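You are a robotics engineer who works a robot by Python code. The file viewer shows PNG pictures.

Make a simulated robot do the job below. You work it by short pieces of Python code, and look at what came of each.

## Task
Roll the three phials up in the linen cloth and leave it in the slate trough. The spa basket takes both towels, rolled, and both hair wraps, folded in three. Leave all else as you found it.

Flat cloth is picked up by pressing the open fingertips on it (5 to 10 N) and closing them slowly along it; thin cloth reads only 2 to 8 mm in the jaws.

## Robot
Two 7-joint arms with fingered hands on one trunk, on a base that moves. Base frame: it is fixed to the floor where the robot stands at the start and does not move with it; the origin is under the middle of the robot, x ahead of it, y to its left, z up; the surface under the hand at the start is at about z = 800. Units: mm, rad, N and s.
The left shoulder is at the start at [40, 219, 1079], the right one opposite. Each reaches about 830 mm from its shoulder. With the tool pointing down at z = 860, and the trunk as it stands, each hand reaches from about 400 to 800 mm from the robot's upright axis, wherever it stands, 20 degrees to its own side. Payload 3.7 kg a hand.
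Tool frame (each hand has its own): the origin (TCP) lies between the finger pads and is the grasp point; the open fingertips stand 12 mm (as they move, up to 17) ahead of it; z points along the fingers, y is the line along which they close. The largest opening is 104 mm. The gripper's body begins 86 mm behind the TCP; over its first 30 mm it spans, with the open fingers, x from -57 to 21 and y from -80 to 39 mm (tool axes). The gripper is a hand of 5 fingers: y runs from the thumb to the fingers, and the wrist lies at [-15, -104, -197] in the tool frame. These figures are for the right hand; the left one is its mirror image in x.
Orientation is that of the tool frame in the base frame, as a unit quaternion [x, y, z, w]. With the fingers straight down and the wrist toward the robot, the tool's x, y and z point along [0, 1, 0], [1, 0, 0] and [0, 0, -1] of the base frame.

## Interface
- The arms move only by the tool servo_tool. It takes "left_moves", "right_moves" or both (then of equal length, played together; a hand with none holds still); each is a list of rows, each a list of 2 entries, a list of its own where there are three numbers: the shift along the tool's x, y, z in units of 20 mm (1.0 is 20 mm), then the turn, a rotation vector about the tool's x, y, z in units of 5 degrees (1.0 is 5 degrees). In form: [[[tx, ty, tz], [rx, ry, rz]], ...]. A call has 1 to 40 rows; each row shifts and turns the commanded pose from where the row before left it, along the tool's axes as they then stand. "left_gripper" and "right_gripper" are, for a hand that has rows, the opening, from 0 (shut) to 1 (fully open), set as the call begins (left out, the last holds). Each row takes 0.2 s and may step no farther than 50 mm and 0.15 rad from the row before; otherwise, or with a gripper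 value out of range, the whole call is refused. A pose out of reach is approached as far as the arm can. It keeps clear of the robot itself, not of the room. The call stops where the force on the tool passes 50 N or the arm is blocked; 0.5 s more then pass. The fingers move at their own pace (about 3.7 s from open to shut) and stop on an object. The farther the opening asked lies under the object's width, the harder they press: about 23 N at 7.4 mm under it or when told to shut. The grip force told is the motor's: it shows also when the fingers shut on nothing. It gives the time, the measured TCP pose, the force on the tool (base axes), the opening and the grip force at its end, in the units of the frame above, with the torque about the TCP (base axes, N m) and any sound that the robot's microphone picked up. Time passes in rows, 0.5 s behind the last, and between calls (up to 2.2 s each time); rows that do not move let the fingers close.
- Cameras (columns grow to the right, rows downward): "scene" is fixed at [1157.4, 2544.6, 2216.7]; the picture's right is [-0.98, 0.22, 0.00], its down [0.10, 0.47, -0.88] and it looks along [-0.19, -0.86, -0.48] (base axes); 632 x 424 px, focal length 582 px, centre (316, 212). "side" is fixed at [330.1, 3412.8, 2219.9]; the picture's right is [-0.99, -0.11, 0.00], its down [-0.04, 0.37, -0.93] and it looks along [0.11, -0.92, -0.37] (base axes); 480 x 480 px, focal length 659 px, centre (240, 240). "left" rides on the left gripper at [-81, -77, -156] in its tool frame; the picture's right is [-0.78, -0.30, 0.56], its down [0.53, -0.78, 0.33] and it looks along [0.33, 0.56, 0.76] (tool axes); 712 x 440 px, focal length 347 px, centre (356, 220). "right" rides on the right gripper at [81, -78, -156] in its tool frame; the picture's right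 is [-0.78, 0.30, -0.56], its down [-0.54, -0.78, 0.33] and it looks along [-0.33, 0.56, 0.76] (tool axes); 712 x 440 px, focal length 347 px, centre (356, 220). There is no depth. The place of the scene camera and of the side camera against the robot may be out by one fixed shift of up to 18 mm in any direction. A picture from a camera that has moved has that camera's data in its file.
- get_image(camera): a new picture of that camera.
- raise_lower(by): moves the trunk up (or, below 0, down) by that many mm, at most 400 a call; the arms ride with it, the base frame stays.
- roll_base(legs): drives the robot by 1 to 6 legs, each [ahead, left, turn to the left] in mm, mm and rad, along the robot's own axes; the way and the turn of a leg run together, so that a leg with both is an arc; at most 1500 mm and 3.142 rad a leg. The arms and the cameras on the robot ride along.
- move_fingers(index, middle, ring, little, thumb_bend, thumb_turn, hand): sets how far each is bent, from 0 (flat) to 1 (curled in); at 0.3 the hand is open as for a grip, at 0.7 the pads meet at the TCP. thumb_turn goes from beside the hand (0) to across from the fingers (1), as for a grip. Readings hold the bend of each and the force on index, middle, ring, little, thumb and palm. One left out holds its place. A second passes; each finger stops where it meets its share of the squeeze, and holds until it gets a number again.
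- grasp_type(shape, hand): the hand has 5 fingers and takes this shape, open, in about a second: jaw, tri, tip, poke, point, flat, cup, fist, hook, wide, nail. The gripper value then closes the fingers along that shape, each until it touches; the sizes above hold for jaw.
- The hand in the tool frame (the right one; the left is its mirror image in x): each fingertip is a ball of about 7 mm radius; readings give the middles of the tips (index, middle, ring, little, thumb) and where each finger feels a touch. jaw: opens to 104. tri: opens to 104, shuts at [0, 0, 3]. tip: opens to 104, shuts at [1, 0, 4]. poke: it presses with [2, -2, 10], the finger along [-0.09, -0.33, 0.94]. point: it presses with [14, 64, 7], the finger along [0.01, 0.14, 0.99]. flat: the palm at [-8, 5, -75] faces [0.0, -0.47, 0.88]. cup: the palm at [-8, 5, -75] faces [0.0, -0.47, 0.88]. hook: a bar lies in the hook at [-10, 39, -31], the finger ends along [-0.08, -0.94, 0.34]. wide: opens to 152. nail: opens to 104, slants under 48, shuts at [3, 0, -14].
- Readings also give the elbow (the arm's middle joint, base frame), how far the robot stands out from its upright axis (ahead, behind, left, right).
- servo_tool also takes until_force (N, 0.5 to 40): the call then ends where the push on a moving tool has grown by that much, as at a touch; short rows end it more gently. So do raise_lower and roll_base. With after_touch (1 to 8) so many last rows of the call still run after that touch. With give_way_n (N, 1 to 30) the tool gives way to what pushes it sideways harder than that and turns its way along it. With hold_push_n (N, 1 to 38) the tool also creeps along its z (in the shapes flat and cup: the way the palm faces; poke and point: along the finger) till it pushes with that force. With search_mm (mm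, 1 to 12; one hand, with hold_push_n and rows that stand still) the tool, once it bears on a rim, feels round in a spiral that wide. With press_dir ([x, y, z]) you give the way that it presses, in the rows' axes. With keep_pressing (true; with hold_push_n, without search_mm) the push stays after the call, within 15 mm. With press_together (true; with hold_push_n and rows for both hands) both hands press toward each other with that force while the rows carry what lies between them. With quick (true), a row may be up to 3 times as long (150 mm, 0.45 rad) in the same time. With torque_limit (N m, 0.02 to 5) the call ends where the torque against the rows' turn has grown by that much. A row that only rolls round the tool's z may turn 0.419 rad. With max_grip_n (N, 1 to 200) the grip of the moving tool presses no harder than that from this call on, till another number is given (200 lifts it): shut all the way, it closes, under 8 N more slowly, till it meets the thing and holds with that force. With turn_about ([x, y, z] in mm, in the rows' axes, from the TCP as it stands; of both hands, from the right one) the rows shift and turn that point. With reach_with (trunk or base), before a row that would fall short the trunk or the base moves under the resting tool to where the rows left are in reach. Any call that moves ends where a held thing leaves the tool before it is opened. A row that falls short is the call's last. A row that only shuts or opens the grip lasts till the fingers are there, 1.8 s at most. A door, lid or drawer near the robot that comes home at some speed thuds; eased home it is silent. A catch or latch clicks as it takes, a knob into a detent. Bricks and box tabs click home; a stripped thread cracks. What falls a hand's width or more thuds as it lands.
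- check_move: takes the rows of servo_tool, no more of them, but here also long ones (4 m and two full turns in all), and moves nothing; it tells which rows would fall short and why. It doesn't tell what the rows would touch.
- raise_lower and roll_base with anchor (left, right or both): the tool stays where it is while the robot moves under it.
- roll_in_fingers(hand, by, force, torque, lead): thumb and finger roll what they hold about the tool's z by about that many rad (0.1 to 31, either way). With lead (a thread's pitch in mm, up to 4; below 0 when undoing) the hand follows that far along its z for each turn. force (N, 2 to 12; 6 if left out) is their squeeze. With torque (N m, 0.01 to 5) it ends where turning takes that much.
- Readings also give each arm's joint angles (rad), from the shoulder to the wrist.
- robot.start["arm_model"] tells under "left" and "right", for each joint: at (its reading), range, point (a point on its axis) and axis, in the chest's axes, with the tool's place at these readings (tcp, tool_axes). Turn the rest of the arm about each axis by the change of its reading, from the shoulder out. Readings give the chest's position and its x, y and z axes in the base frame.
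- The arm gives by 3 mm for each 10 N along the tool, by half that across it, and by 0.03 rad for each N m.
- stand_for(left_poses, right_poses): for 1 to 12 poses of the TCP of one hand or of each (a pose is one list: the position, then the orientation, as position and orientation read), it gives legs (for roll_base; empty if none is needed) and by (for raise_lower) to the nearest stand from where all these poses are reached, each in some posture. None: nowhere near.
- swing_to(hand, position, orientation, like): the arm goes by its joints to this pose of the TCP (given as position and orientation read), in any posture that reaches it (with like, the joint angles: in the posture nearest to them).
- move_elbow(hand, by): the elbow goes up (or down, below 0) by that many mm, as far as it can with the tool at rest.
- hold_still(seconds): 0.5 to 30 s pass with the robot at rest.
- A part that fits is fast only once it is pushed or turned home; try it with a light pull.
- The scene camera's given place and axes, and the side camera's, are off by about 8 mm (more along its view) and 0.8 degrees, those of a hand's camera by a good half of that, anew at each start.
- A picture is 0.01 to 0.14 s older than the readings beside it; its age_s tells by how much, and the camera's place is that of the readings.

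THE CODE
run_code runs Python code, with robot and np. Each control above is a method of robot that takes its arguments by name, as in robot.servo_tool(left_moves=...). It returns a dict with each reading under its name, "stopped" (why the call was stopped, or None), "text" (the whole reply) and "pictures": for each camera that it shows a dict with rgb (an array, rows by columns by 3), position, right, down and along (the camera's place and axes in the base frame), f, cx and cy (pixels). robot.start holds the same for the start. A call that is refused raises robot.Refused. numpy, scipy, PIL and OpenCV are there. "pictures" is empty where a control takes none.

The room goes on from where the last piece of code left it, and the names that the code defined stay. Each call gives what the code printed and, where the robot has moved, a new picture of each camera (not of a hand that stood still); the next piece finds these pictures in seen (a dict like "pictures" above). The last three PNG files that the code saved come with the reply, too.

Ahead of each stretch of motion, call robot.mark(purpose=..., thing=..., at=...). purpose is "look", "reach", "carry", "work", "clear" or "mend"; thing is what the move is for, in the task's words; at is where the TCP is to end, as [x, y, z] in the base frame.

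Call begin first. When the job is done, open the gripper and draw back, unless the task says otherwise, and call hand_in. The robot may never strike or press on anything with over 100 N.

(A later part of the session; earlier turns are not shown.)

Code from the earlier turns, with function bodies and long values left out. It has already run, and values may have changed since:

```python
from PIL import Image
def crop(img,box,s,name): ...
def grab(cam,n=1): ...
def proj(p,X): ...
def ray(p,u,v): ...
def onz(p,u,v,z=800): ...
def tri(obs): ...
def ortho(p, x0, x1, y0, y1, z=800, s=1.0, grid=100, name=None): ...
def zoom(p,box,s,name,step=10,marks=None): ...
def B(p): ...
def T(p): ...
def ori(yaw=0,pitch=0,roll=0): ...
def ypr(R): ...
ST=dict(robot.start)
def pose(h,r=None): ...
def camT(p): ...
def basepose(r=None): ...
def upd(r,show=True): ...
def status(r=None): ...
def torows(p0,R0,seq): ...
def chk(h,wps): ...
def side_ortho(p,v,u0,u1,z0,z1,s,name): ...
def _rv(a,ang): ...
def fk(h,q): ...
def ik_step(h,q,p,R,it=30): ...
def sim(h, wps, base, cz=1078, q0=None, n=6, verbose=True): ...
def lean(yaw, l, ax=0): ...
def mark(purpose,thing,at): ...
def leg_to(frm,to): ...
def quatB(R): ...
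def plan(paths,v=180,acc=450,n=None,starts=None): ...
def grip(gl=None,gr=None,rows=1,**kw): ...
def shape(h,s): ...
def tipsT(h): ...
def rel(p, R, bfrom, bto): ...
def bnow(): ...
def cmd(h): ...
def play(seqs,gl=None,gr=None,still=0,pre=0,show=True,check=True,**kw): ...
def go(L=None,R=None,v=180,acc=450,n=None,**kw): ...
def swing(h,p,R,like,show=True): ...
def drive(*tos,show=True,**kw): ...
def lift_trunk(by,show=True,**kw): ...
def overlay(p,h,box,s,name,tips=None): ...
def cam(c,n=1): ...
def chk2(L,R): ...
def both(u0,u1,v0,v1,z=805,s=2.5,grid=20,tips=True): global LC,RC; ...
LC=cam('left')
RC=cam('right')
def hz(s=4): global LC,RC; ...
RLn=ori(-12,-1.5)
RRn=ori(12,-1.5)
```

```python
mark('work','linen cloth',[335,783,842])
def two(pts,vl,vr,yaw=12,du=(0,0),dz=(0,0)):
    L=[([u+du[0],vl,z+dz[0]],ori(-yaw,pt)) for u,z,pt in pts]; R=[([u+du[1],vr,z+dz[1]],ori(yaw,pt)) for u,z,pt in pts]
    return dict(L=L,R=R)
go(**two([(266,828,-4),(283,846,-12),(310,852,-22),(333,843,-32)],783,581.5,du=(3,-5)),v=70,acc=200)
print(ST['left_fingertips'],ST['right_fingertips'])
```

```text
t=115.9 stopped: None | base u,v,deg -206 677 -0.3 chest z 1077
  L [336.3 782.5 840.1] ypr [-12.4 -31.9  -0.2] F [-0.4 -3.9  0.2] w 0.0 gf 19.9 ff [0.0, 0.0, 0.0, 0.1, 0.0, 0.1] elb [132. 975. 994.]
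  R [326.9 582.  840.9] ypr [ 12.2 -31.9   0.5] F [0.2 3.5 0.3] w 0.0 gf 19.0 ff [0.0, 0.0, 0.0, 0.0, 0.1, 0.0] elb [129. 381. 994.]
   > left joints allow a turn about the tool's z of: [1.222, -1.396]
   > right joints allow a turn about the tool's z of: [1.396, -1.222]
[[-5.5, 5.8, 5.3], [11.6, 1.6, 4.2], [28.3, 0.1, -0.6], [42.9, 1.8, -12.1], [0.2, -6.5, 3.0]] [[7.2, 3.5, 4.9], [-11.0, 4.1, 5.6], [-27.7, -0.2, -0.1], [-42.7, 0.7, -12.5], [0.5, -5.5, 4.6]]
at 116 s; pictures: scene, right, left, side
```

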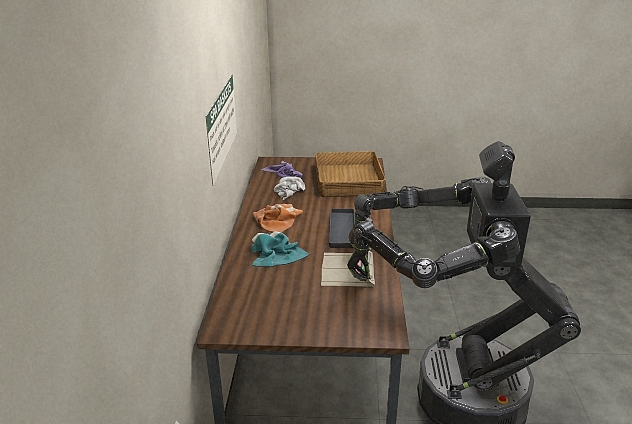

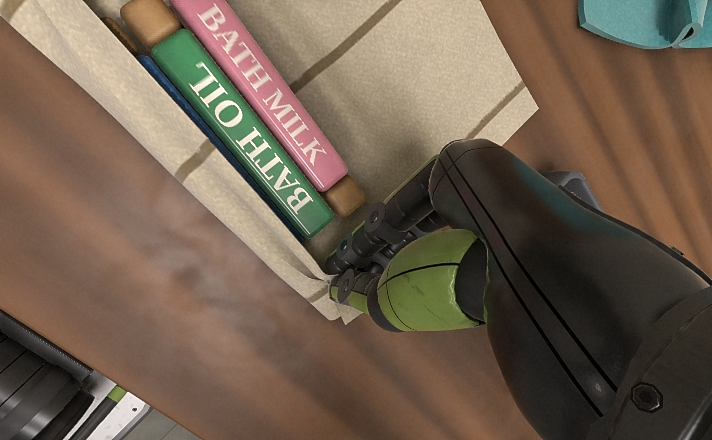

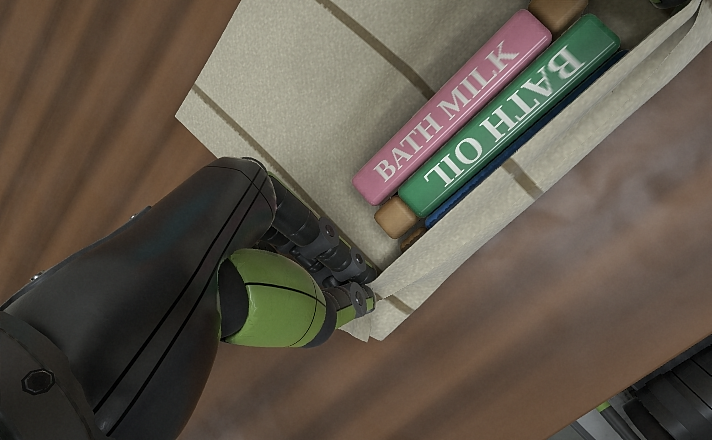

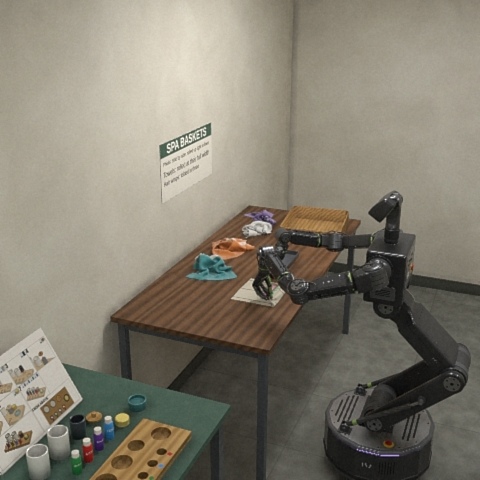

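```python
both(240,460,520,860,826,3)
S=cam('scene',4); D=cam('side',4)
a=zoom(S,(310,235,400,300),8,None,step=0); b=zoom(D,(225,265,305,320),9,None,step=0)
def hcat(ims,name):
    W=sum(i.width for i in ims);H=max(i.height for i in ims); o=Image.new('RGB',(W,H)); x=0
    for i in ims: o.paste(i,(x,0)); x+=i.width
    o.save(name)
hcat([a,b],'c.png')
print(tri([(LC,508,160),(RC,209,140)]),tri([(LC,541,193),(RC,180,181)]))
```

```text
(array([326.4, 681.9, 816.4]), [np.float64(0.7679948742809563), np.float64(0.7679948742807411)]) (array([296.2, 680. , 775.8]), [np.float64(1.215928495176313), np.float64(1.2159284951762044)])
at 116 s; pictures: a.png, b.png, c.png
```

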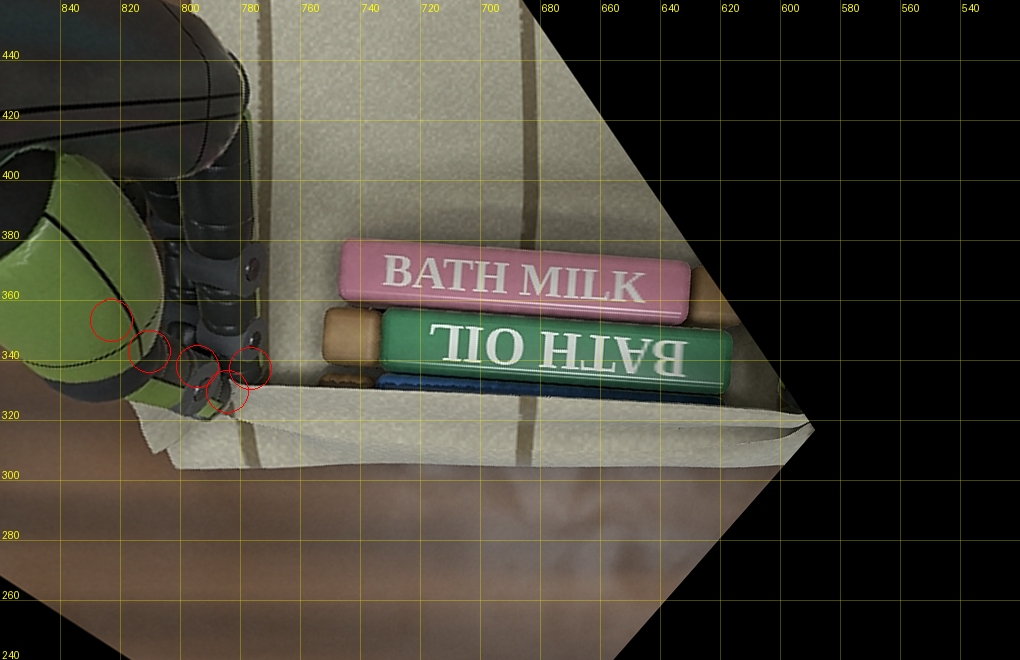

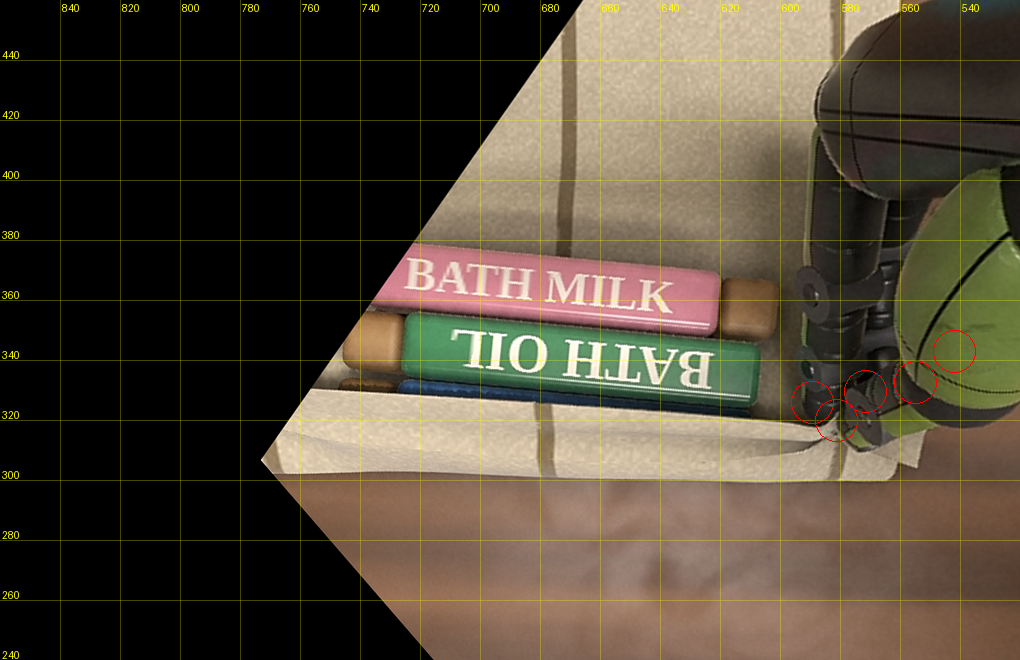

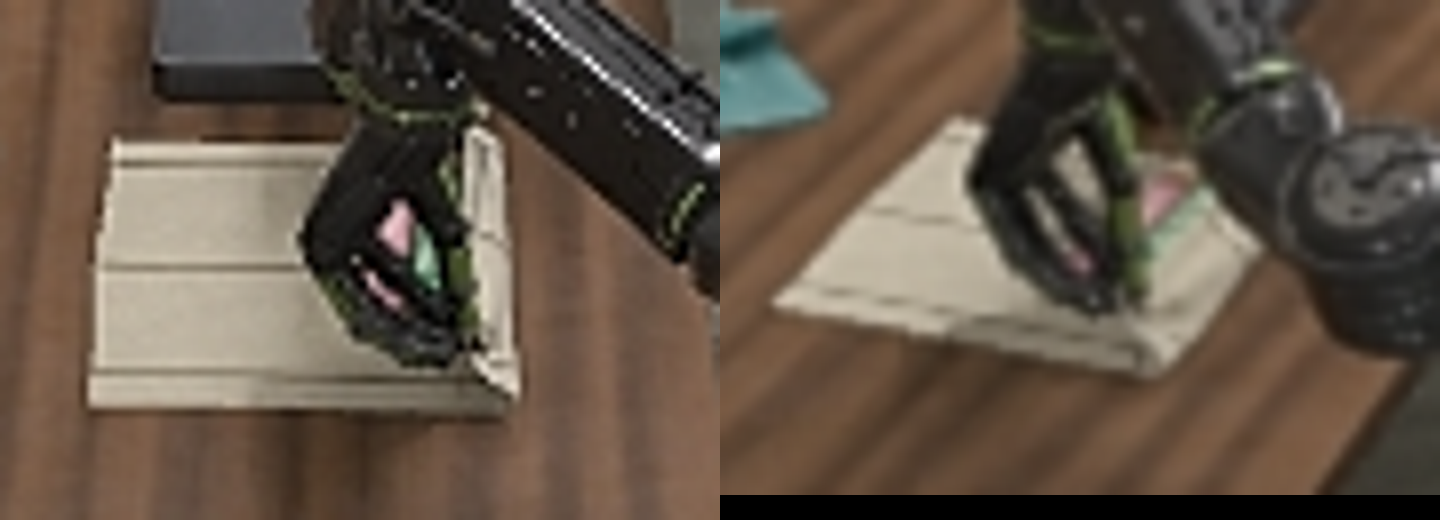

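```python
mark('work','linen cloth',[355,783,833])
go(**two([(345,840,-34),(352,833,-35)],782,582.5,du=(3,-5)),v=40,acc=200)
both(240,460,520,860,828,3)
a=Image.open('a.png').copy()
grip(gr=0.35,rows=4)
both(240,460,520,860,828,3); a.save('c.png')
```

```text
t=117.1 stopped: None | base u,v,deg -206 677 -0.3 chest z 1077
  L [355.5 781.6 831.2] ypr [-12.4 -35.    0. ] F [-0.5 -2.9  0.9] w 0.0 gf 20.3 ff [0.0, 0.0, 0.1, 0.0, 0.1, 0.0] elb [ 140.  948. 1004.]
  R [346.4 582.3 831.5] ypr [ 12.1 -34.6   0.4] F [-0.1  2.8  0.7] w 0.0 gf 19.5 ff [0.0, 0.0, 0.0, 0.1, 0.0, 0.0] elb [ 136.  404. 1002.]
   > left joints allow a turn about the tool's z of: [0.873, -1.047]
   > right joints allow a turn about the tool's z of: [1.222, -0.873]
t=118.8 stopped: None | base u,v,deg -206 677 -0.3 chest z 1077
  L [355.9 782.4 830.2] ypr [-12.3 -34.9  -0.1] F [-0.  -0.6  0.2] w 0.0 gf 20.6 ff [0.1, 0.0, 0.0, 0.0, 0.0, 0.1] elb [ 140.  948. 1004.]
  R [346.3 581.3 830.5] ypr [ 12.  -34.6   0.2] F [ 0.  -0.1  0.5] w 36.0 gf 0.0 ff [0.2, 0.0, 0.1, 0.0, 0.0, 0.1] elb [ 136.  404. 1002.]
   > right joints allow a turn about the tool's z of: [1.222, -0.873]
at 119 s; pictures: scene, right, left, side, a.png, b.png, c.png
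```

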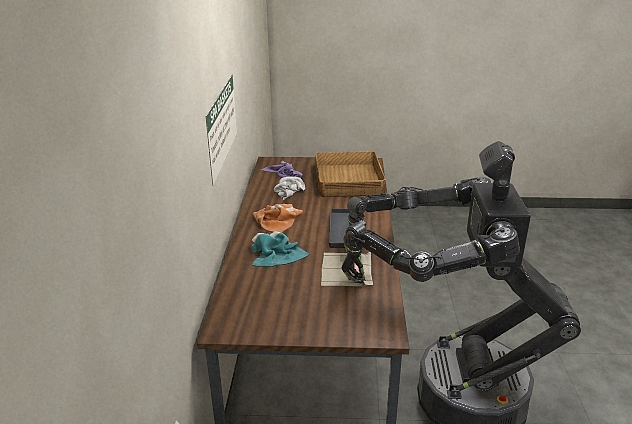

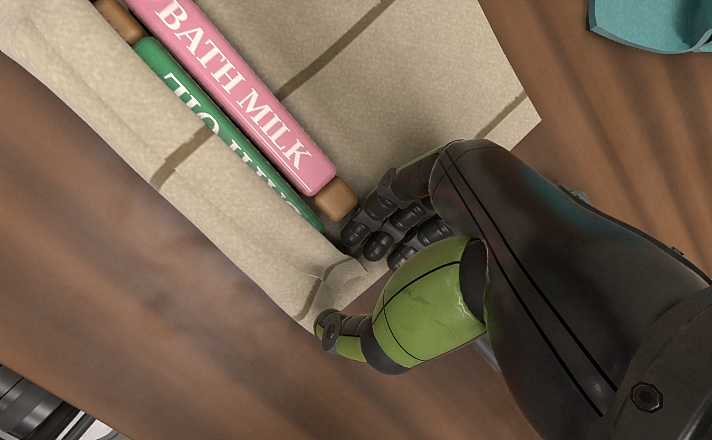

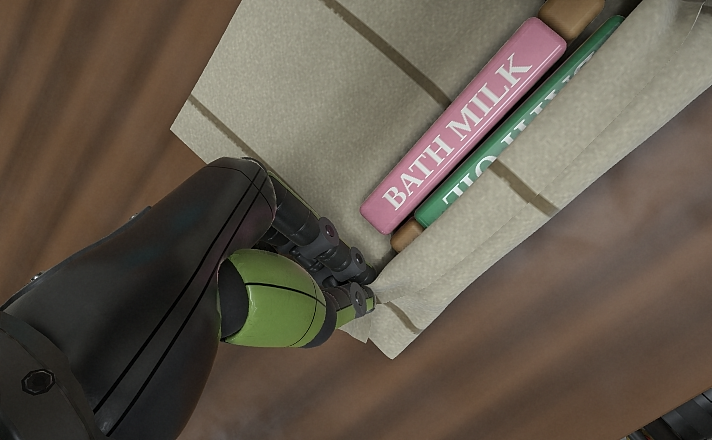

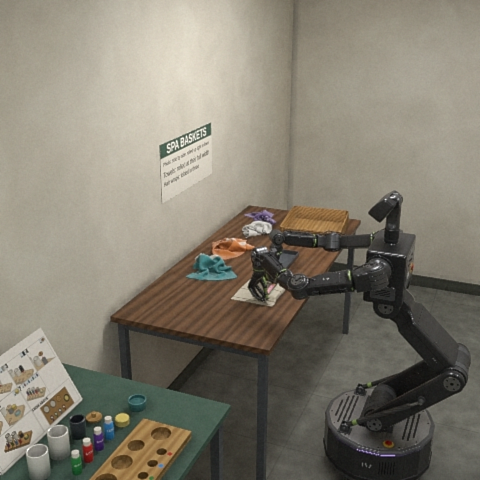

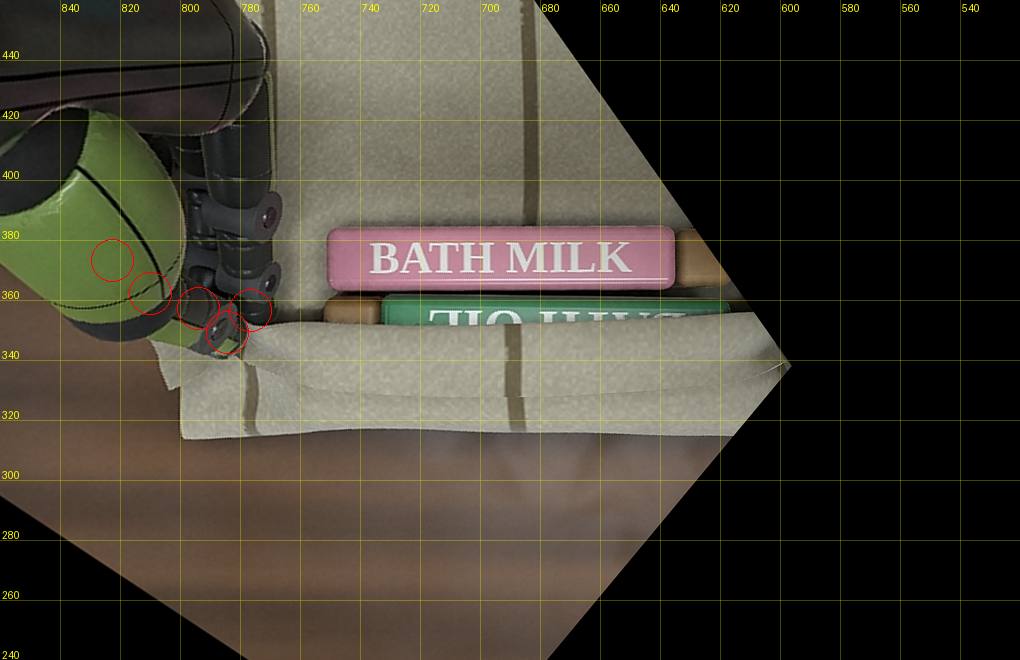

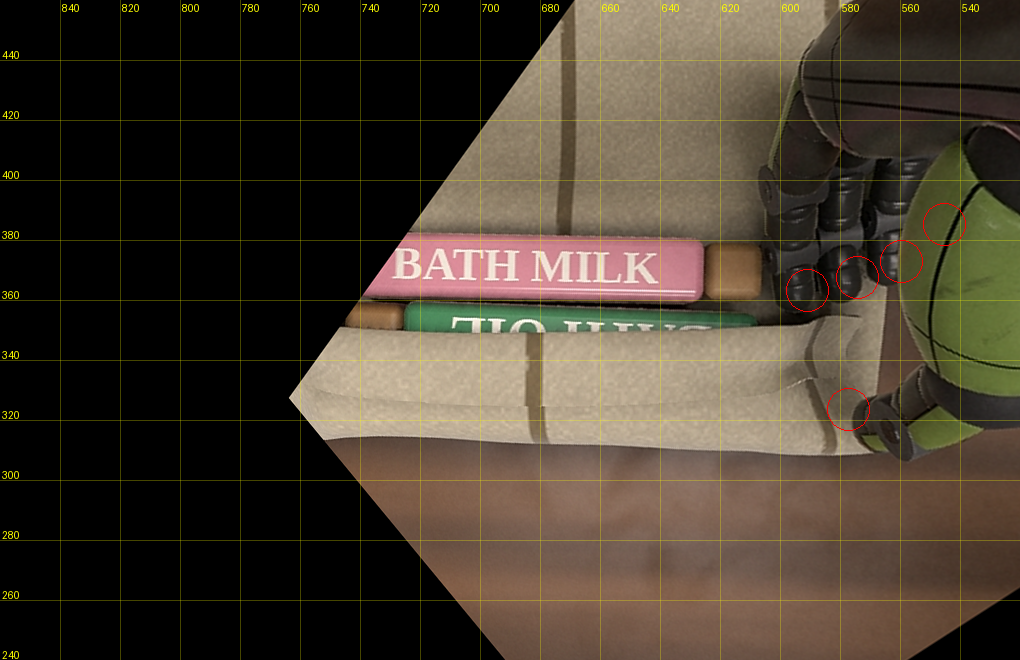

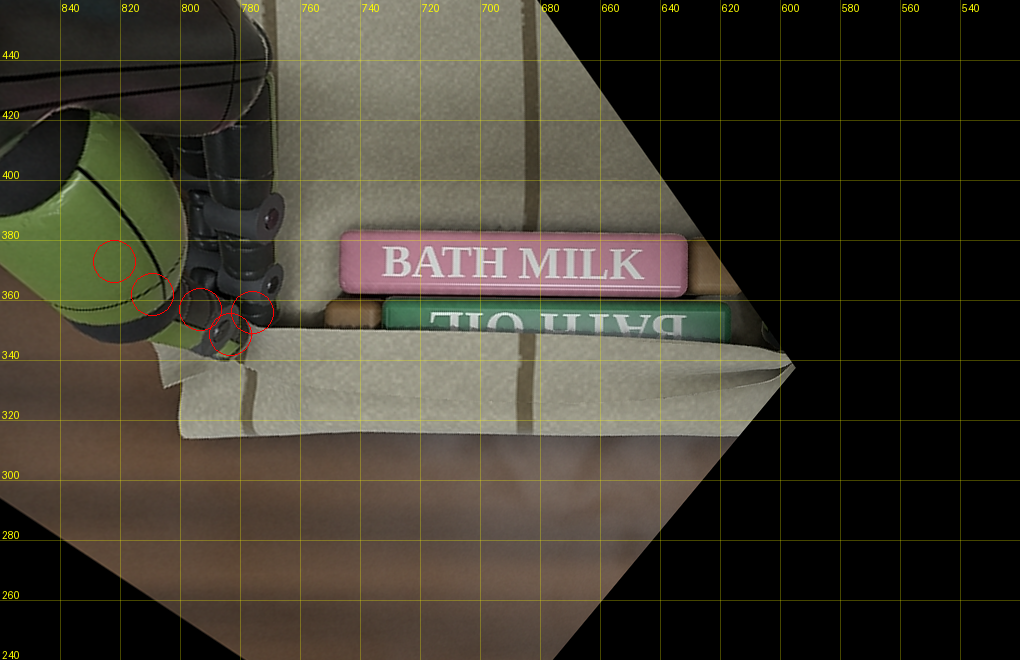

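```python
grip(gl=0.33,rows=3,show=False)
def tcp_for(tip,R,off): return np.array(tip,float)-R@np.array(off,float)
RLw=ori(-35,-10);RRw=ori(35,-10)
oL=[2.5,24.5,4];oR=[-2.5,25,4]
mark('work','linen cloth',tcp_for([322,728,838],RLw,oL))
go(L=[([352,784,858],ori(-16,-30)),(tcp_for([326,735,856],RLw,oL),RLw),(tcp_for([322,730,843],RLw,oL),RLw)],
   R=[([343,580,858],ori(16,-30)),(tcp_for([323,622,856],RRw,oR),RRw),(tcp_for([319,630,843],RRw,oR),RRw)],v=110,show=False)
go(L=[(tcp_for([322,730,826],RLw,oL),RLw)],R=[(tcp_for([319,630,826],RRw,oR),RRw)],v=10,until_force=1.2)
print(tipsT('left'),tipsT('right'))
both(240,460,520,860,828,3)
```

```text
t=124.7 stopped: stopped in row 6 (left hand): the force on the tool changed by as much as was asked; the commanded pose now lies on the row's line, as far along as the tool got | base u,v,deg -206 677 -0.3 chest z 1076
  L [302.4 741.6 840.4] ypr [-35.1  -9.9  -0.1] F [ 0.2 -0.5  0.8] w 34.3 gf 0.1 ff [0.0, 0.0, 0.0, 0.1, 0.1, 0.0] elb [ 100. 1027.  958.]
  R [296.9 617.2 840.4] ypr [35.2 -9.8  0. ] F [-0.   0.4  0.9] w 36.0 gf 0.1 ff [0.1, 0.0, 0.0, 0.1, 0.1, 0.0] elb [ 98. 329. 960.]
   > left joints allow a turn about the tool's z of: [1.92, -1.396]
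   > right joints allow a turn about the tool's z of: [1.396, -1.92]
   > stopped in row 6 (left hand): the force on the tool changed by as much as was asked; the commanded pose now lies on the row's line, as far along as the tool got
[[318.1 723.9 831.7]
 [327.5 737.1 832. ]
 [338.8 750.7 837.3]
 [350.1 760.7 848.3]
 [282.  755.7 842. ]] [[313.1 635.8 832. ]
 [322.3 622.5 832.3]
 [333.1 610.  836.4]
 [346.5 599.  848.3]
 [275.  602.6 841.6]]
at 125 s; pictures: scene, right, left, side, a.png, b.png
```

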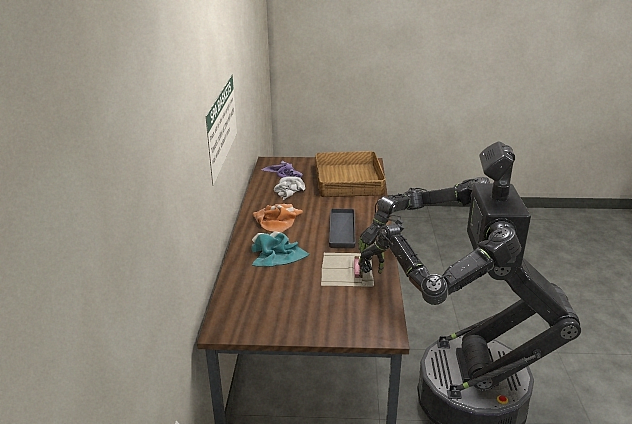

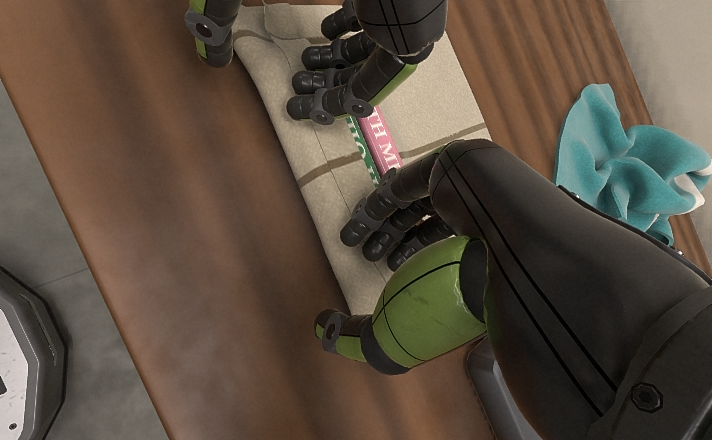

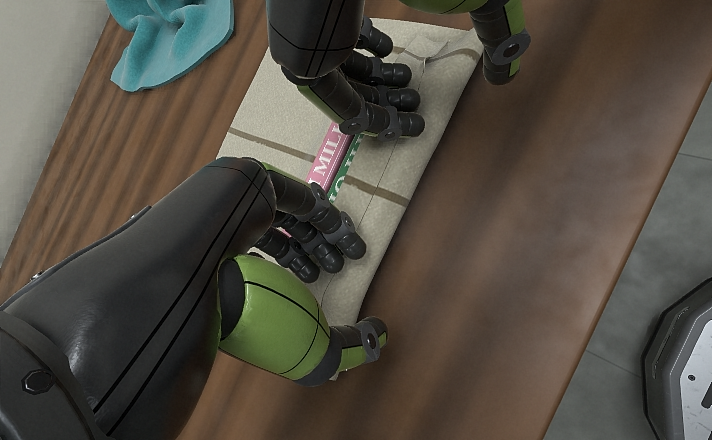

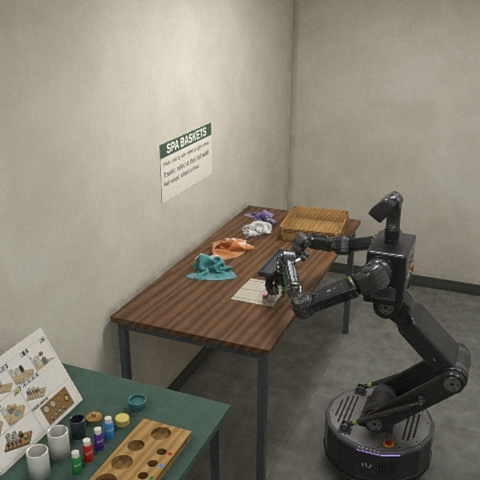

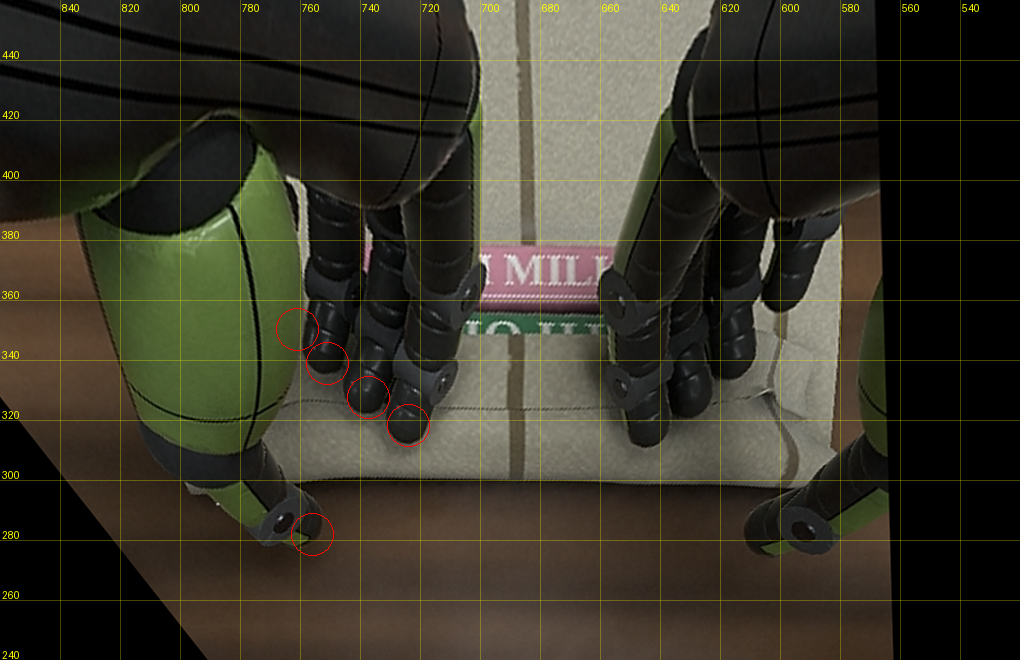

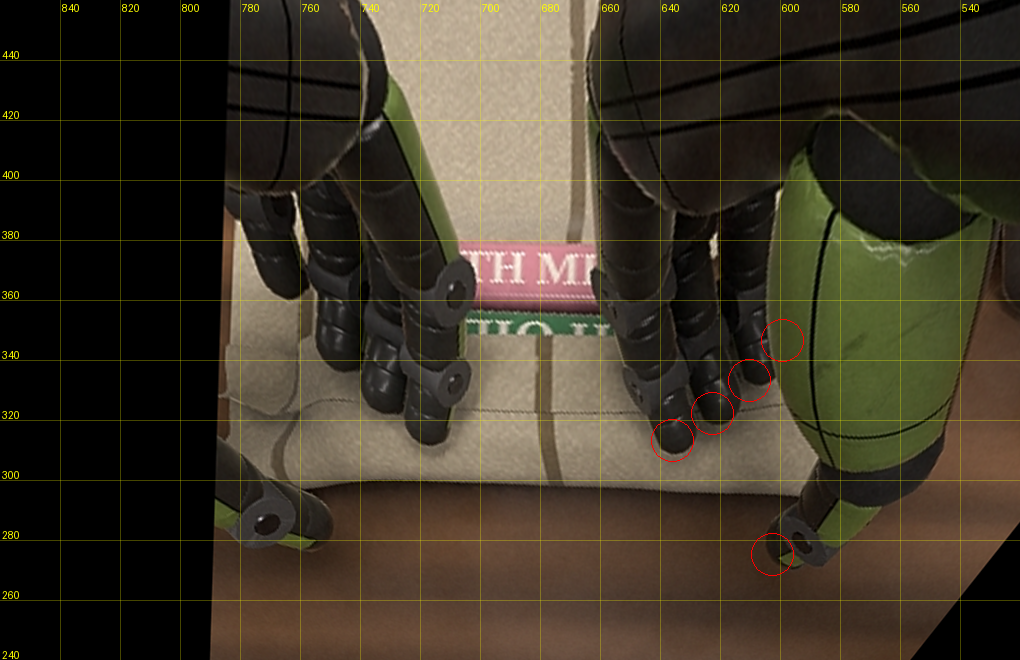

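```python
pl=cmd('left')[0];pr=cmd('right')[0]
mark('work','linen cloth',pl+[70,0,0])
go(L=[(pl+[10,0,0.8],RLw),(pl+[66,0,0.8],RLw),(pl+[82,4,16],RLw)],R=[(pr+[10,0,0.8],RRw),(pr+[70,0,0.8],RRw),(pr+[86,-4,16],RRw)],v=45,acc=200)
both(240,460,520,860,828,3,tips=False)
```

```text
t=127.4 stopped: None | base u,v,deg -206 677 -0.3 chest z 1076
  L [384.  745.3 855.7] ypr [-35.1 -10.2  -0.1] F [-0.  -0.2 -0.1] w 34.6 gf 0.1 ff [0.0, 0.0, 0.1, 0.0, 0.0, 0.0] elb [127. 986. 985.]
  R [382.8 613.6 856.9] ypr [35.3 -9.7  0.1] F [0.3 0.2 0. ] w 36.0 gf 0.0 ff [0.0, 0.0, 0.0, 0.1, 0.0, 0.1] elb [125. 370. 987.]
   > left joints allow a turn about the tool's z of: [1.047, -1.396]
   > right joints allow a turn about the tool's z of: [1.396, -1.047]
at 127 s; pictures: scene, right, left, side, a.png, b.png
```

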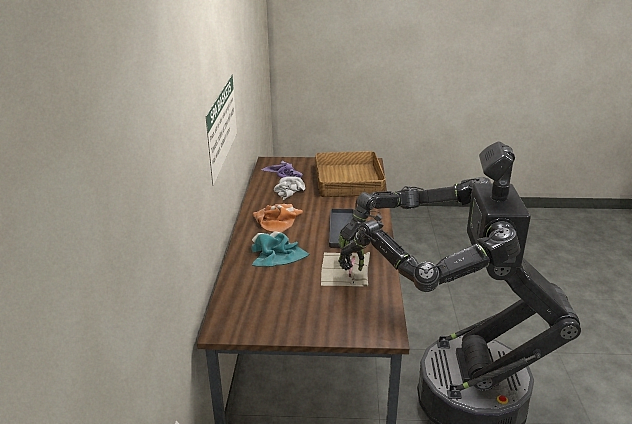

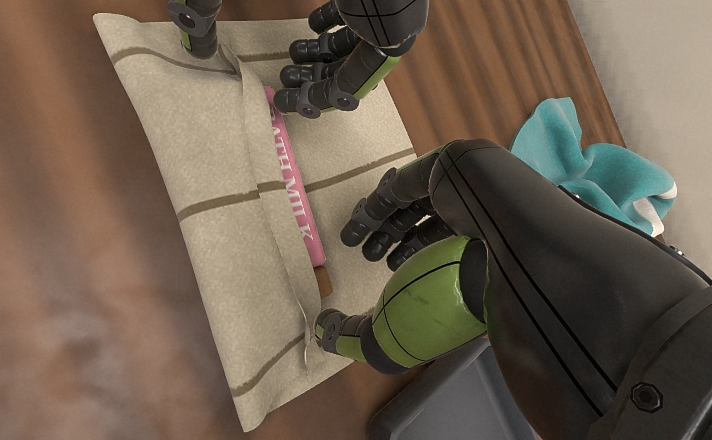

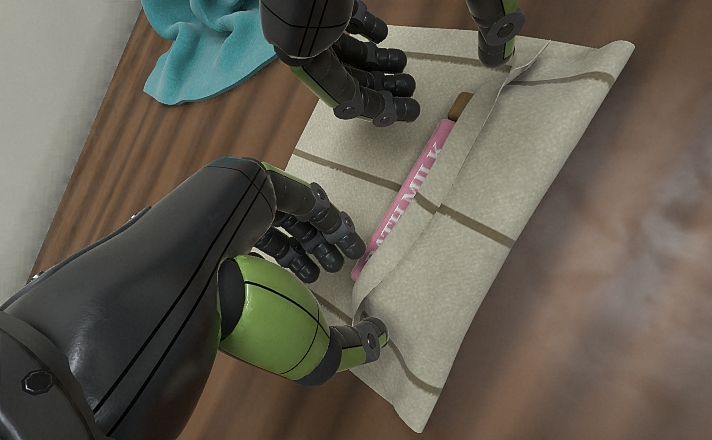

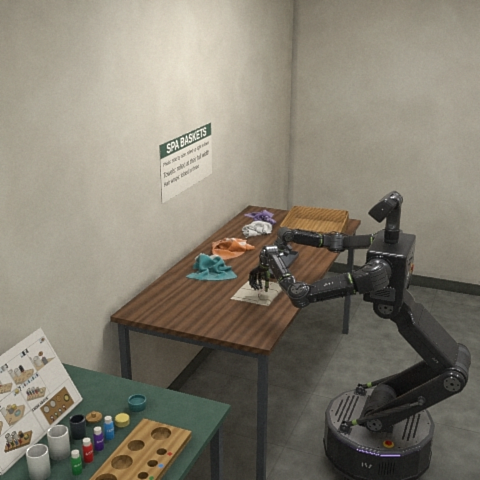

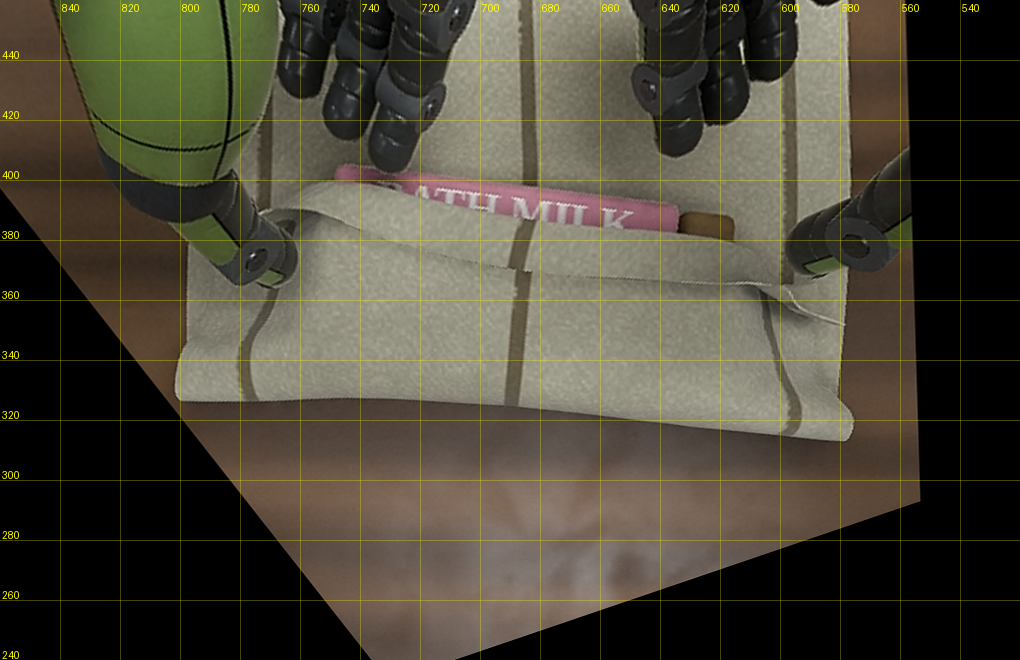

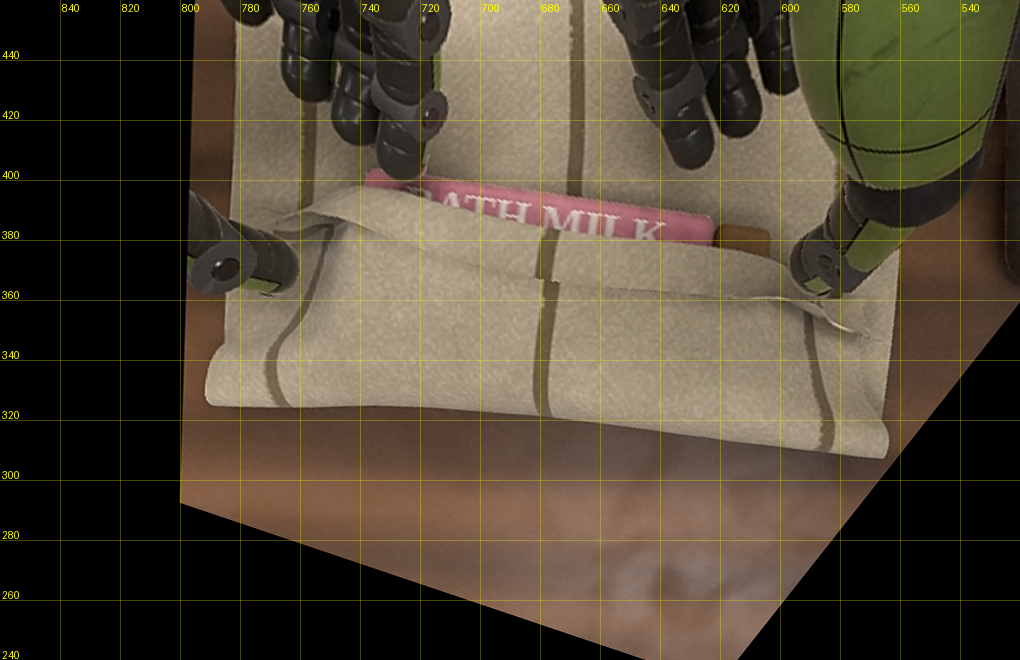

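```python
zoom(LC,(330,20,650,440),3,'a.png',step=20); zoom(RC,(80,0,400,440),3,'b.png',step=20)
S=cam('scene',4); D=cam('side',4)
a=zoom(S,(310,235,400,300),8,None,step=0); b=zoom(D,(225,265,305,320),9,None,step=0); hcat([a,b],'c.png')
```

```text
at 127 s; pictures: a.png, b.png, c.png
```

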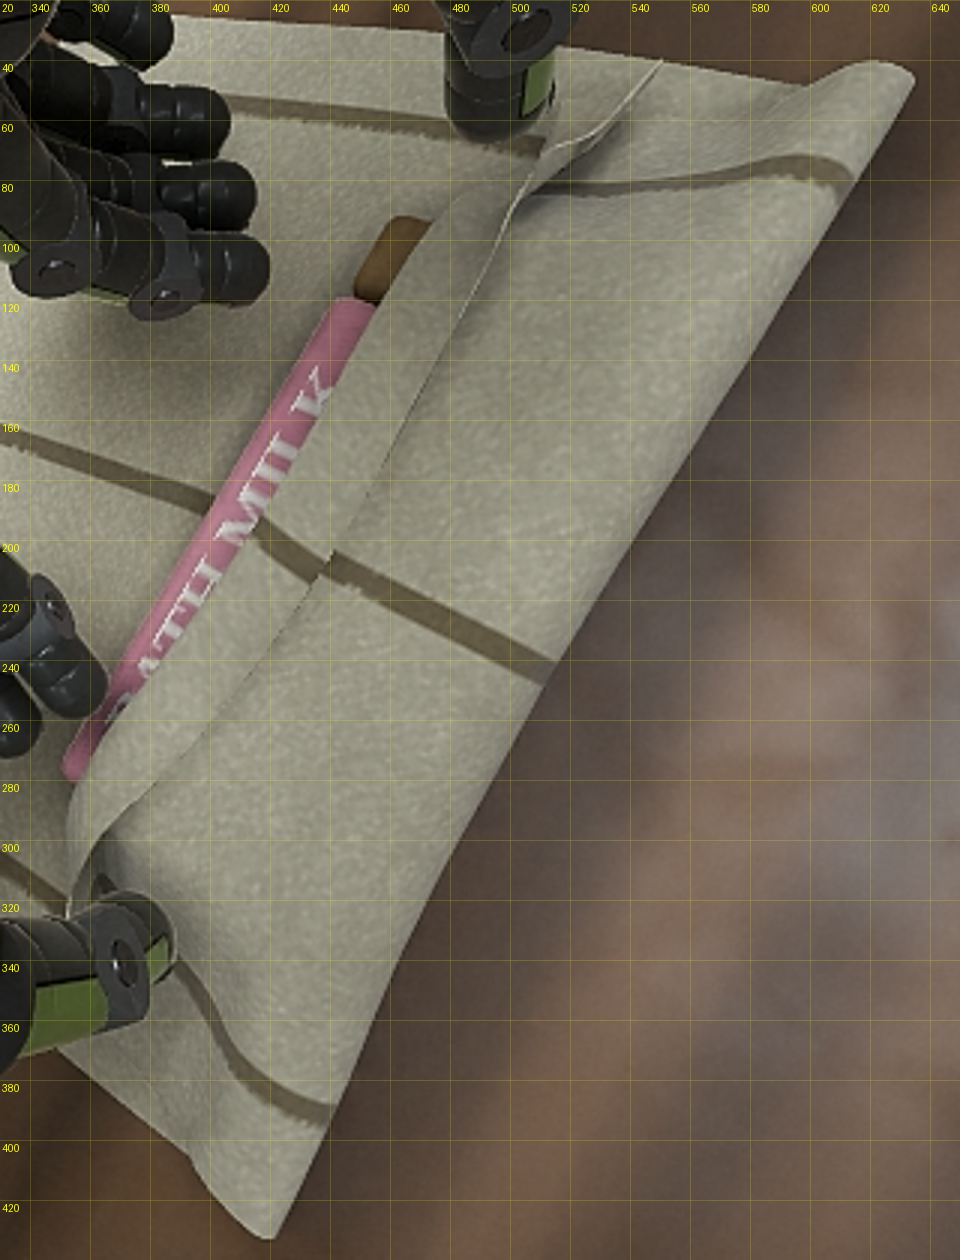

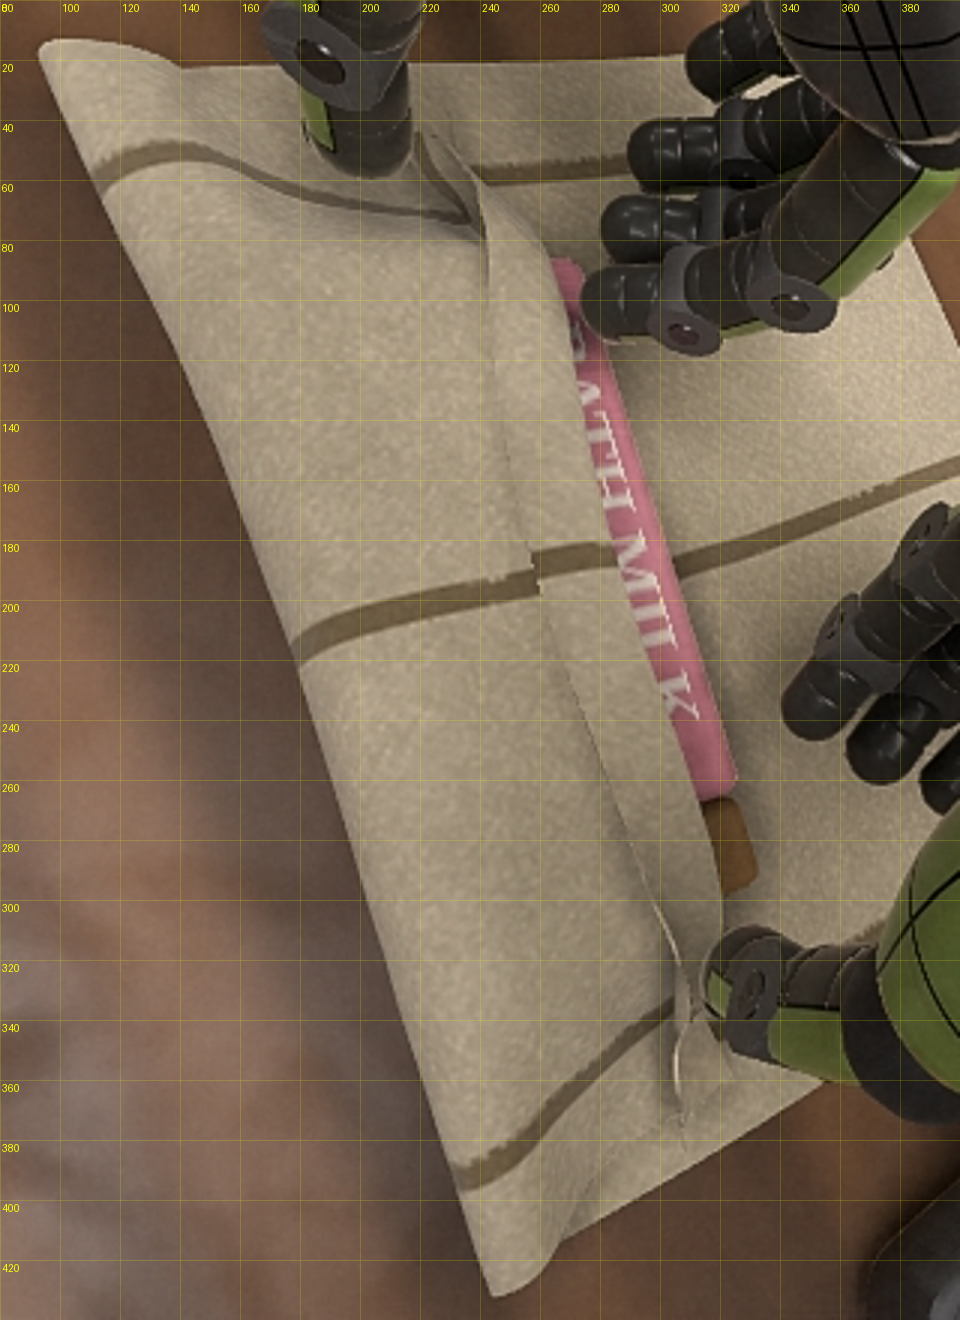

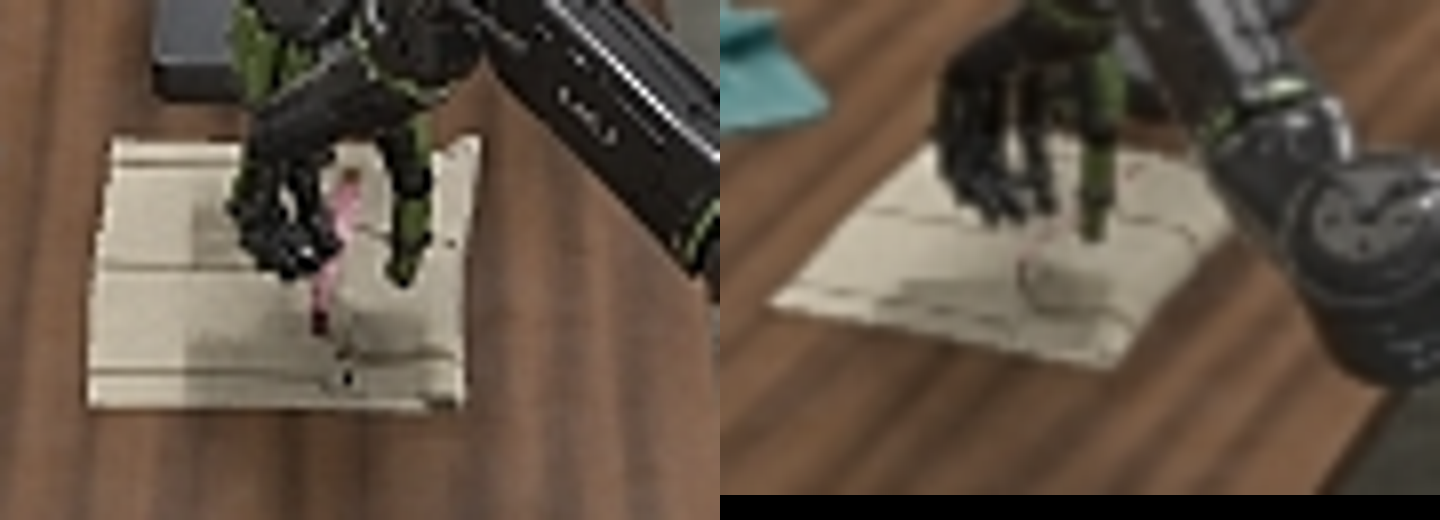

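```python
RLt=ori(-15,16,-18);RRt=ori(15,16,18)
tL=[0,-25,3];tR=[0,-25.5,3]
def TL(*t): return (tcp_for(t,RLt,tL),RLt)
def TR(*t): return (tcp_for(t,RRt,tR),RRt)
mark('work','linen cloth',TL(418,738,824)[0])
go(L=[TL(358,742,848),TL(360,738,835)],R=[TR(342,616,848),TR(342,620,835)],v=120,show=False)
print(tipsT('left'),tipsT('right'))
go(L=[TL(404,738,834.5),TL(414,738,830),TL(416,738,822),TL(430,740,826),TL(445,745,850)],R=[TR(388,620,834.5),TR(398,620,830),TR(400,620,822),TR(418,618,826),TR(440,612,850)],v=35,acc=200)
both(280,560,520,860,828,3,tips=False)
```

```text
[[403.3 720.5 848.4]
 [408.5 735.2 844.1]
 [414.1 752.7 843.8]
 [418.3 769.7 850.3]
 [359.4 738.2 834.9]] [[387.4 638.9 850.4]
 [392.4 624.2 845.8]
 [398.  608.2 845.1]
 [403.7 589.2 852.3]
 [341.4 621.1 835.5]]
t=133.8 stopped: None | base u,v,deg -206 677 -0.3 chest z 1077
  L [467.7 739.6 859.3] ypr [-15.2  16.3 -18.3] F [ 0.3 -0.1 -0.6] w 37.0 gf 0.1 ff [0.1, 0.1, 0.0, 0.0, 0.1, 0.1] elb [  98. 1004.  935.]
  R [463.1 617.9 860.2] ypr [15.1 16.1 18. ] F [0.2 0.3 0.3] w 37.3 gf 0.0 ff [0.0, 0.0, 0.1, 0.1, 0.0, 0.0] elb [ 96. 350. 937.]
   > left joints allow a turn about the tool's z of: [1.047, -1.92]
   > right joints allow a turn about the tool's z of: [1.92, -1.047]
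at 134 s; pictures: scene, right, left, side, a.png, b.png
```

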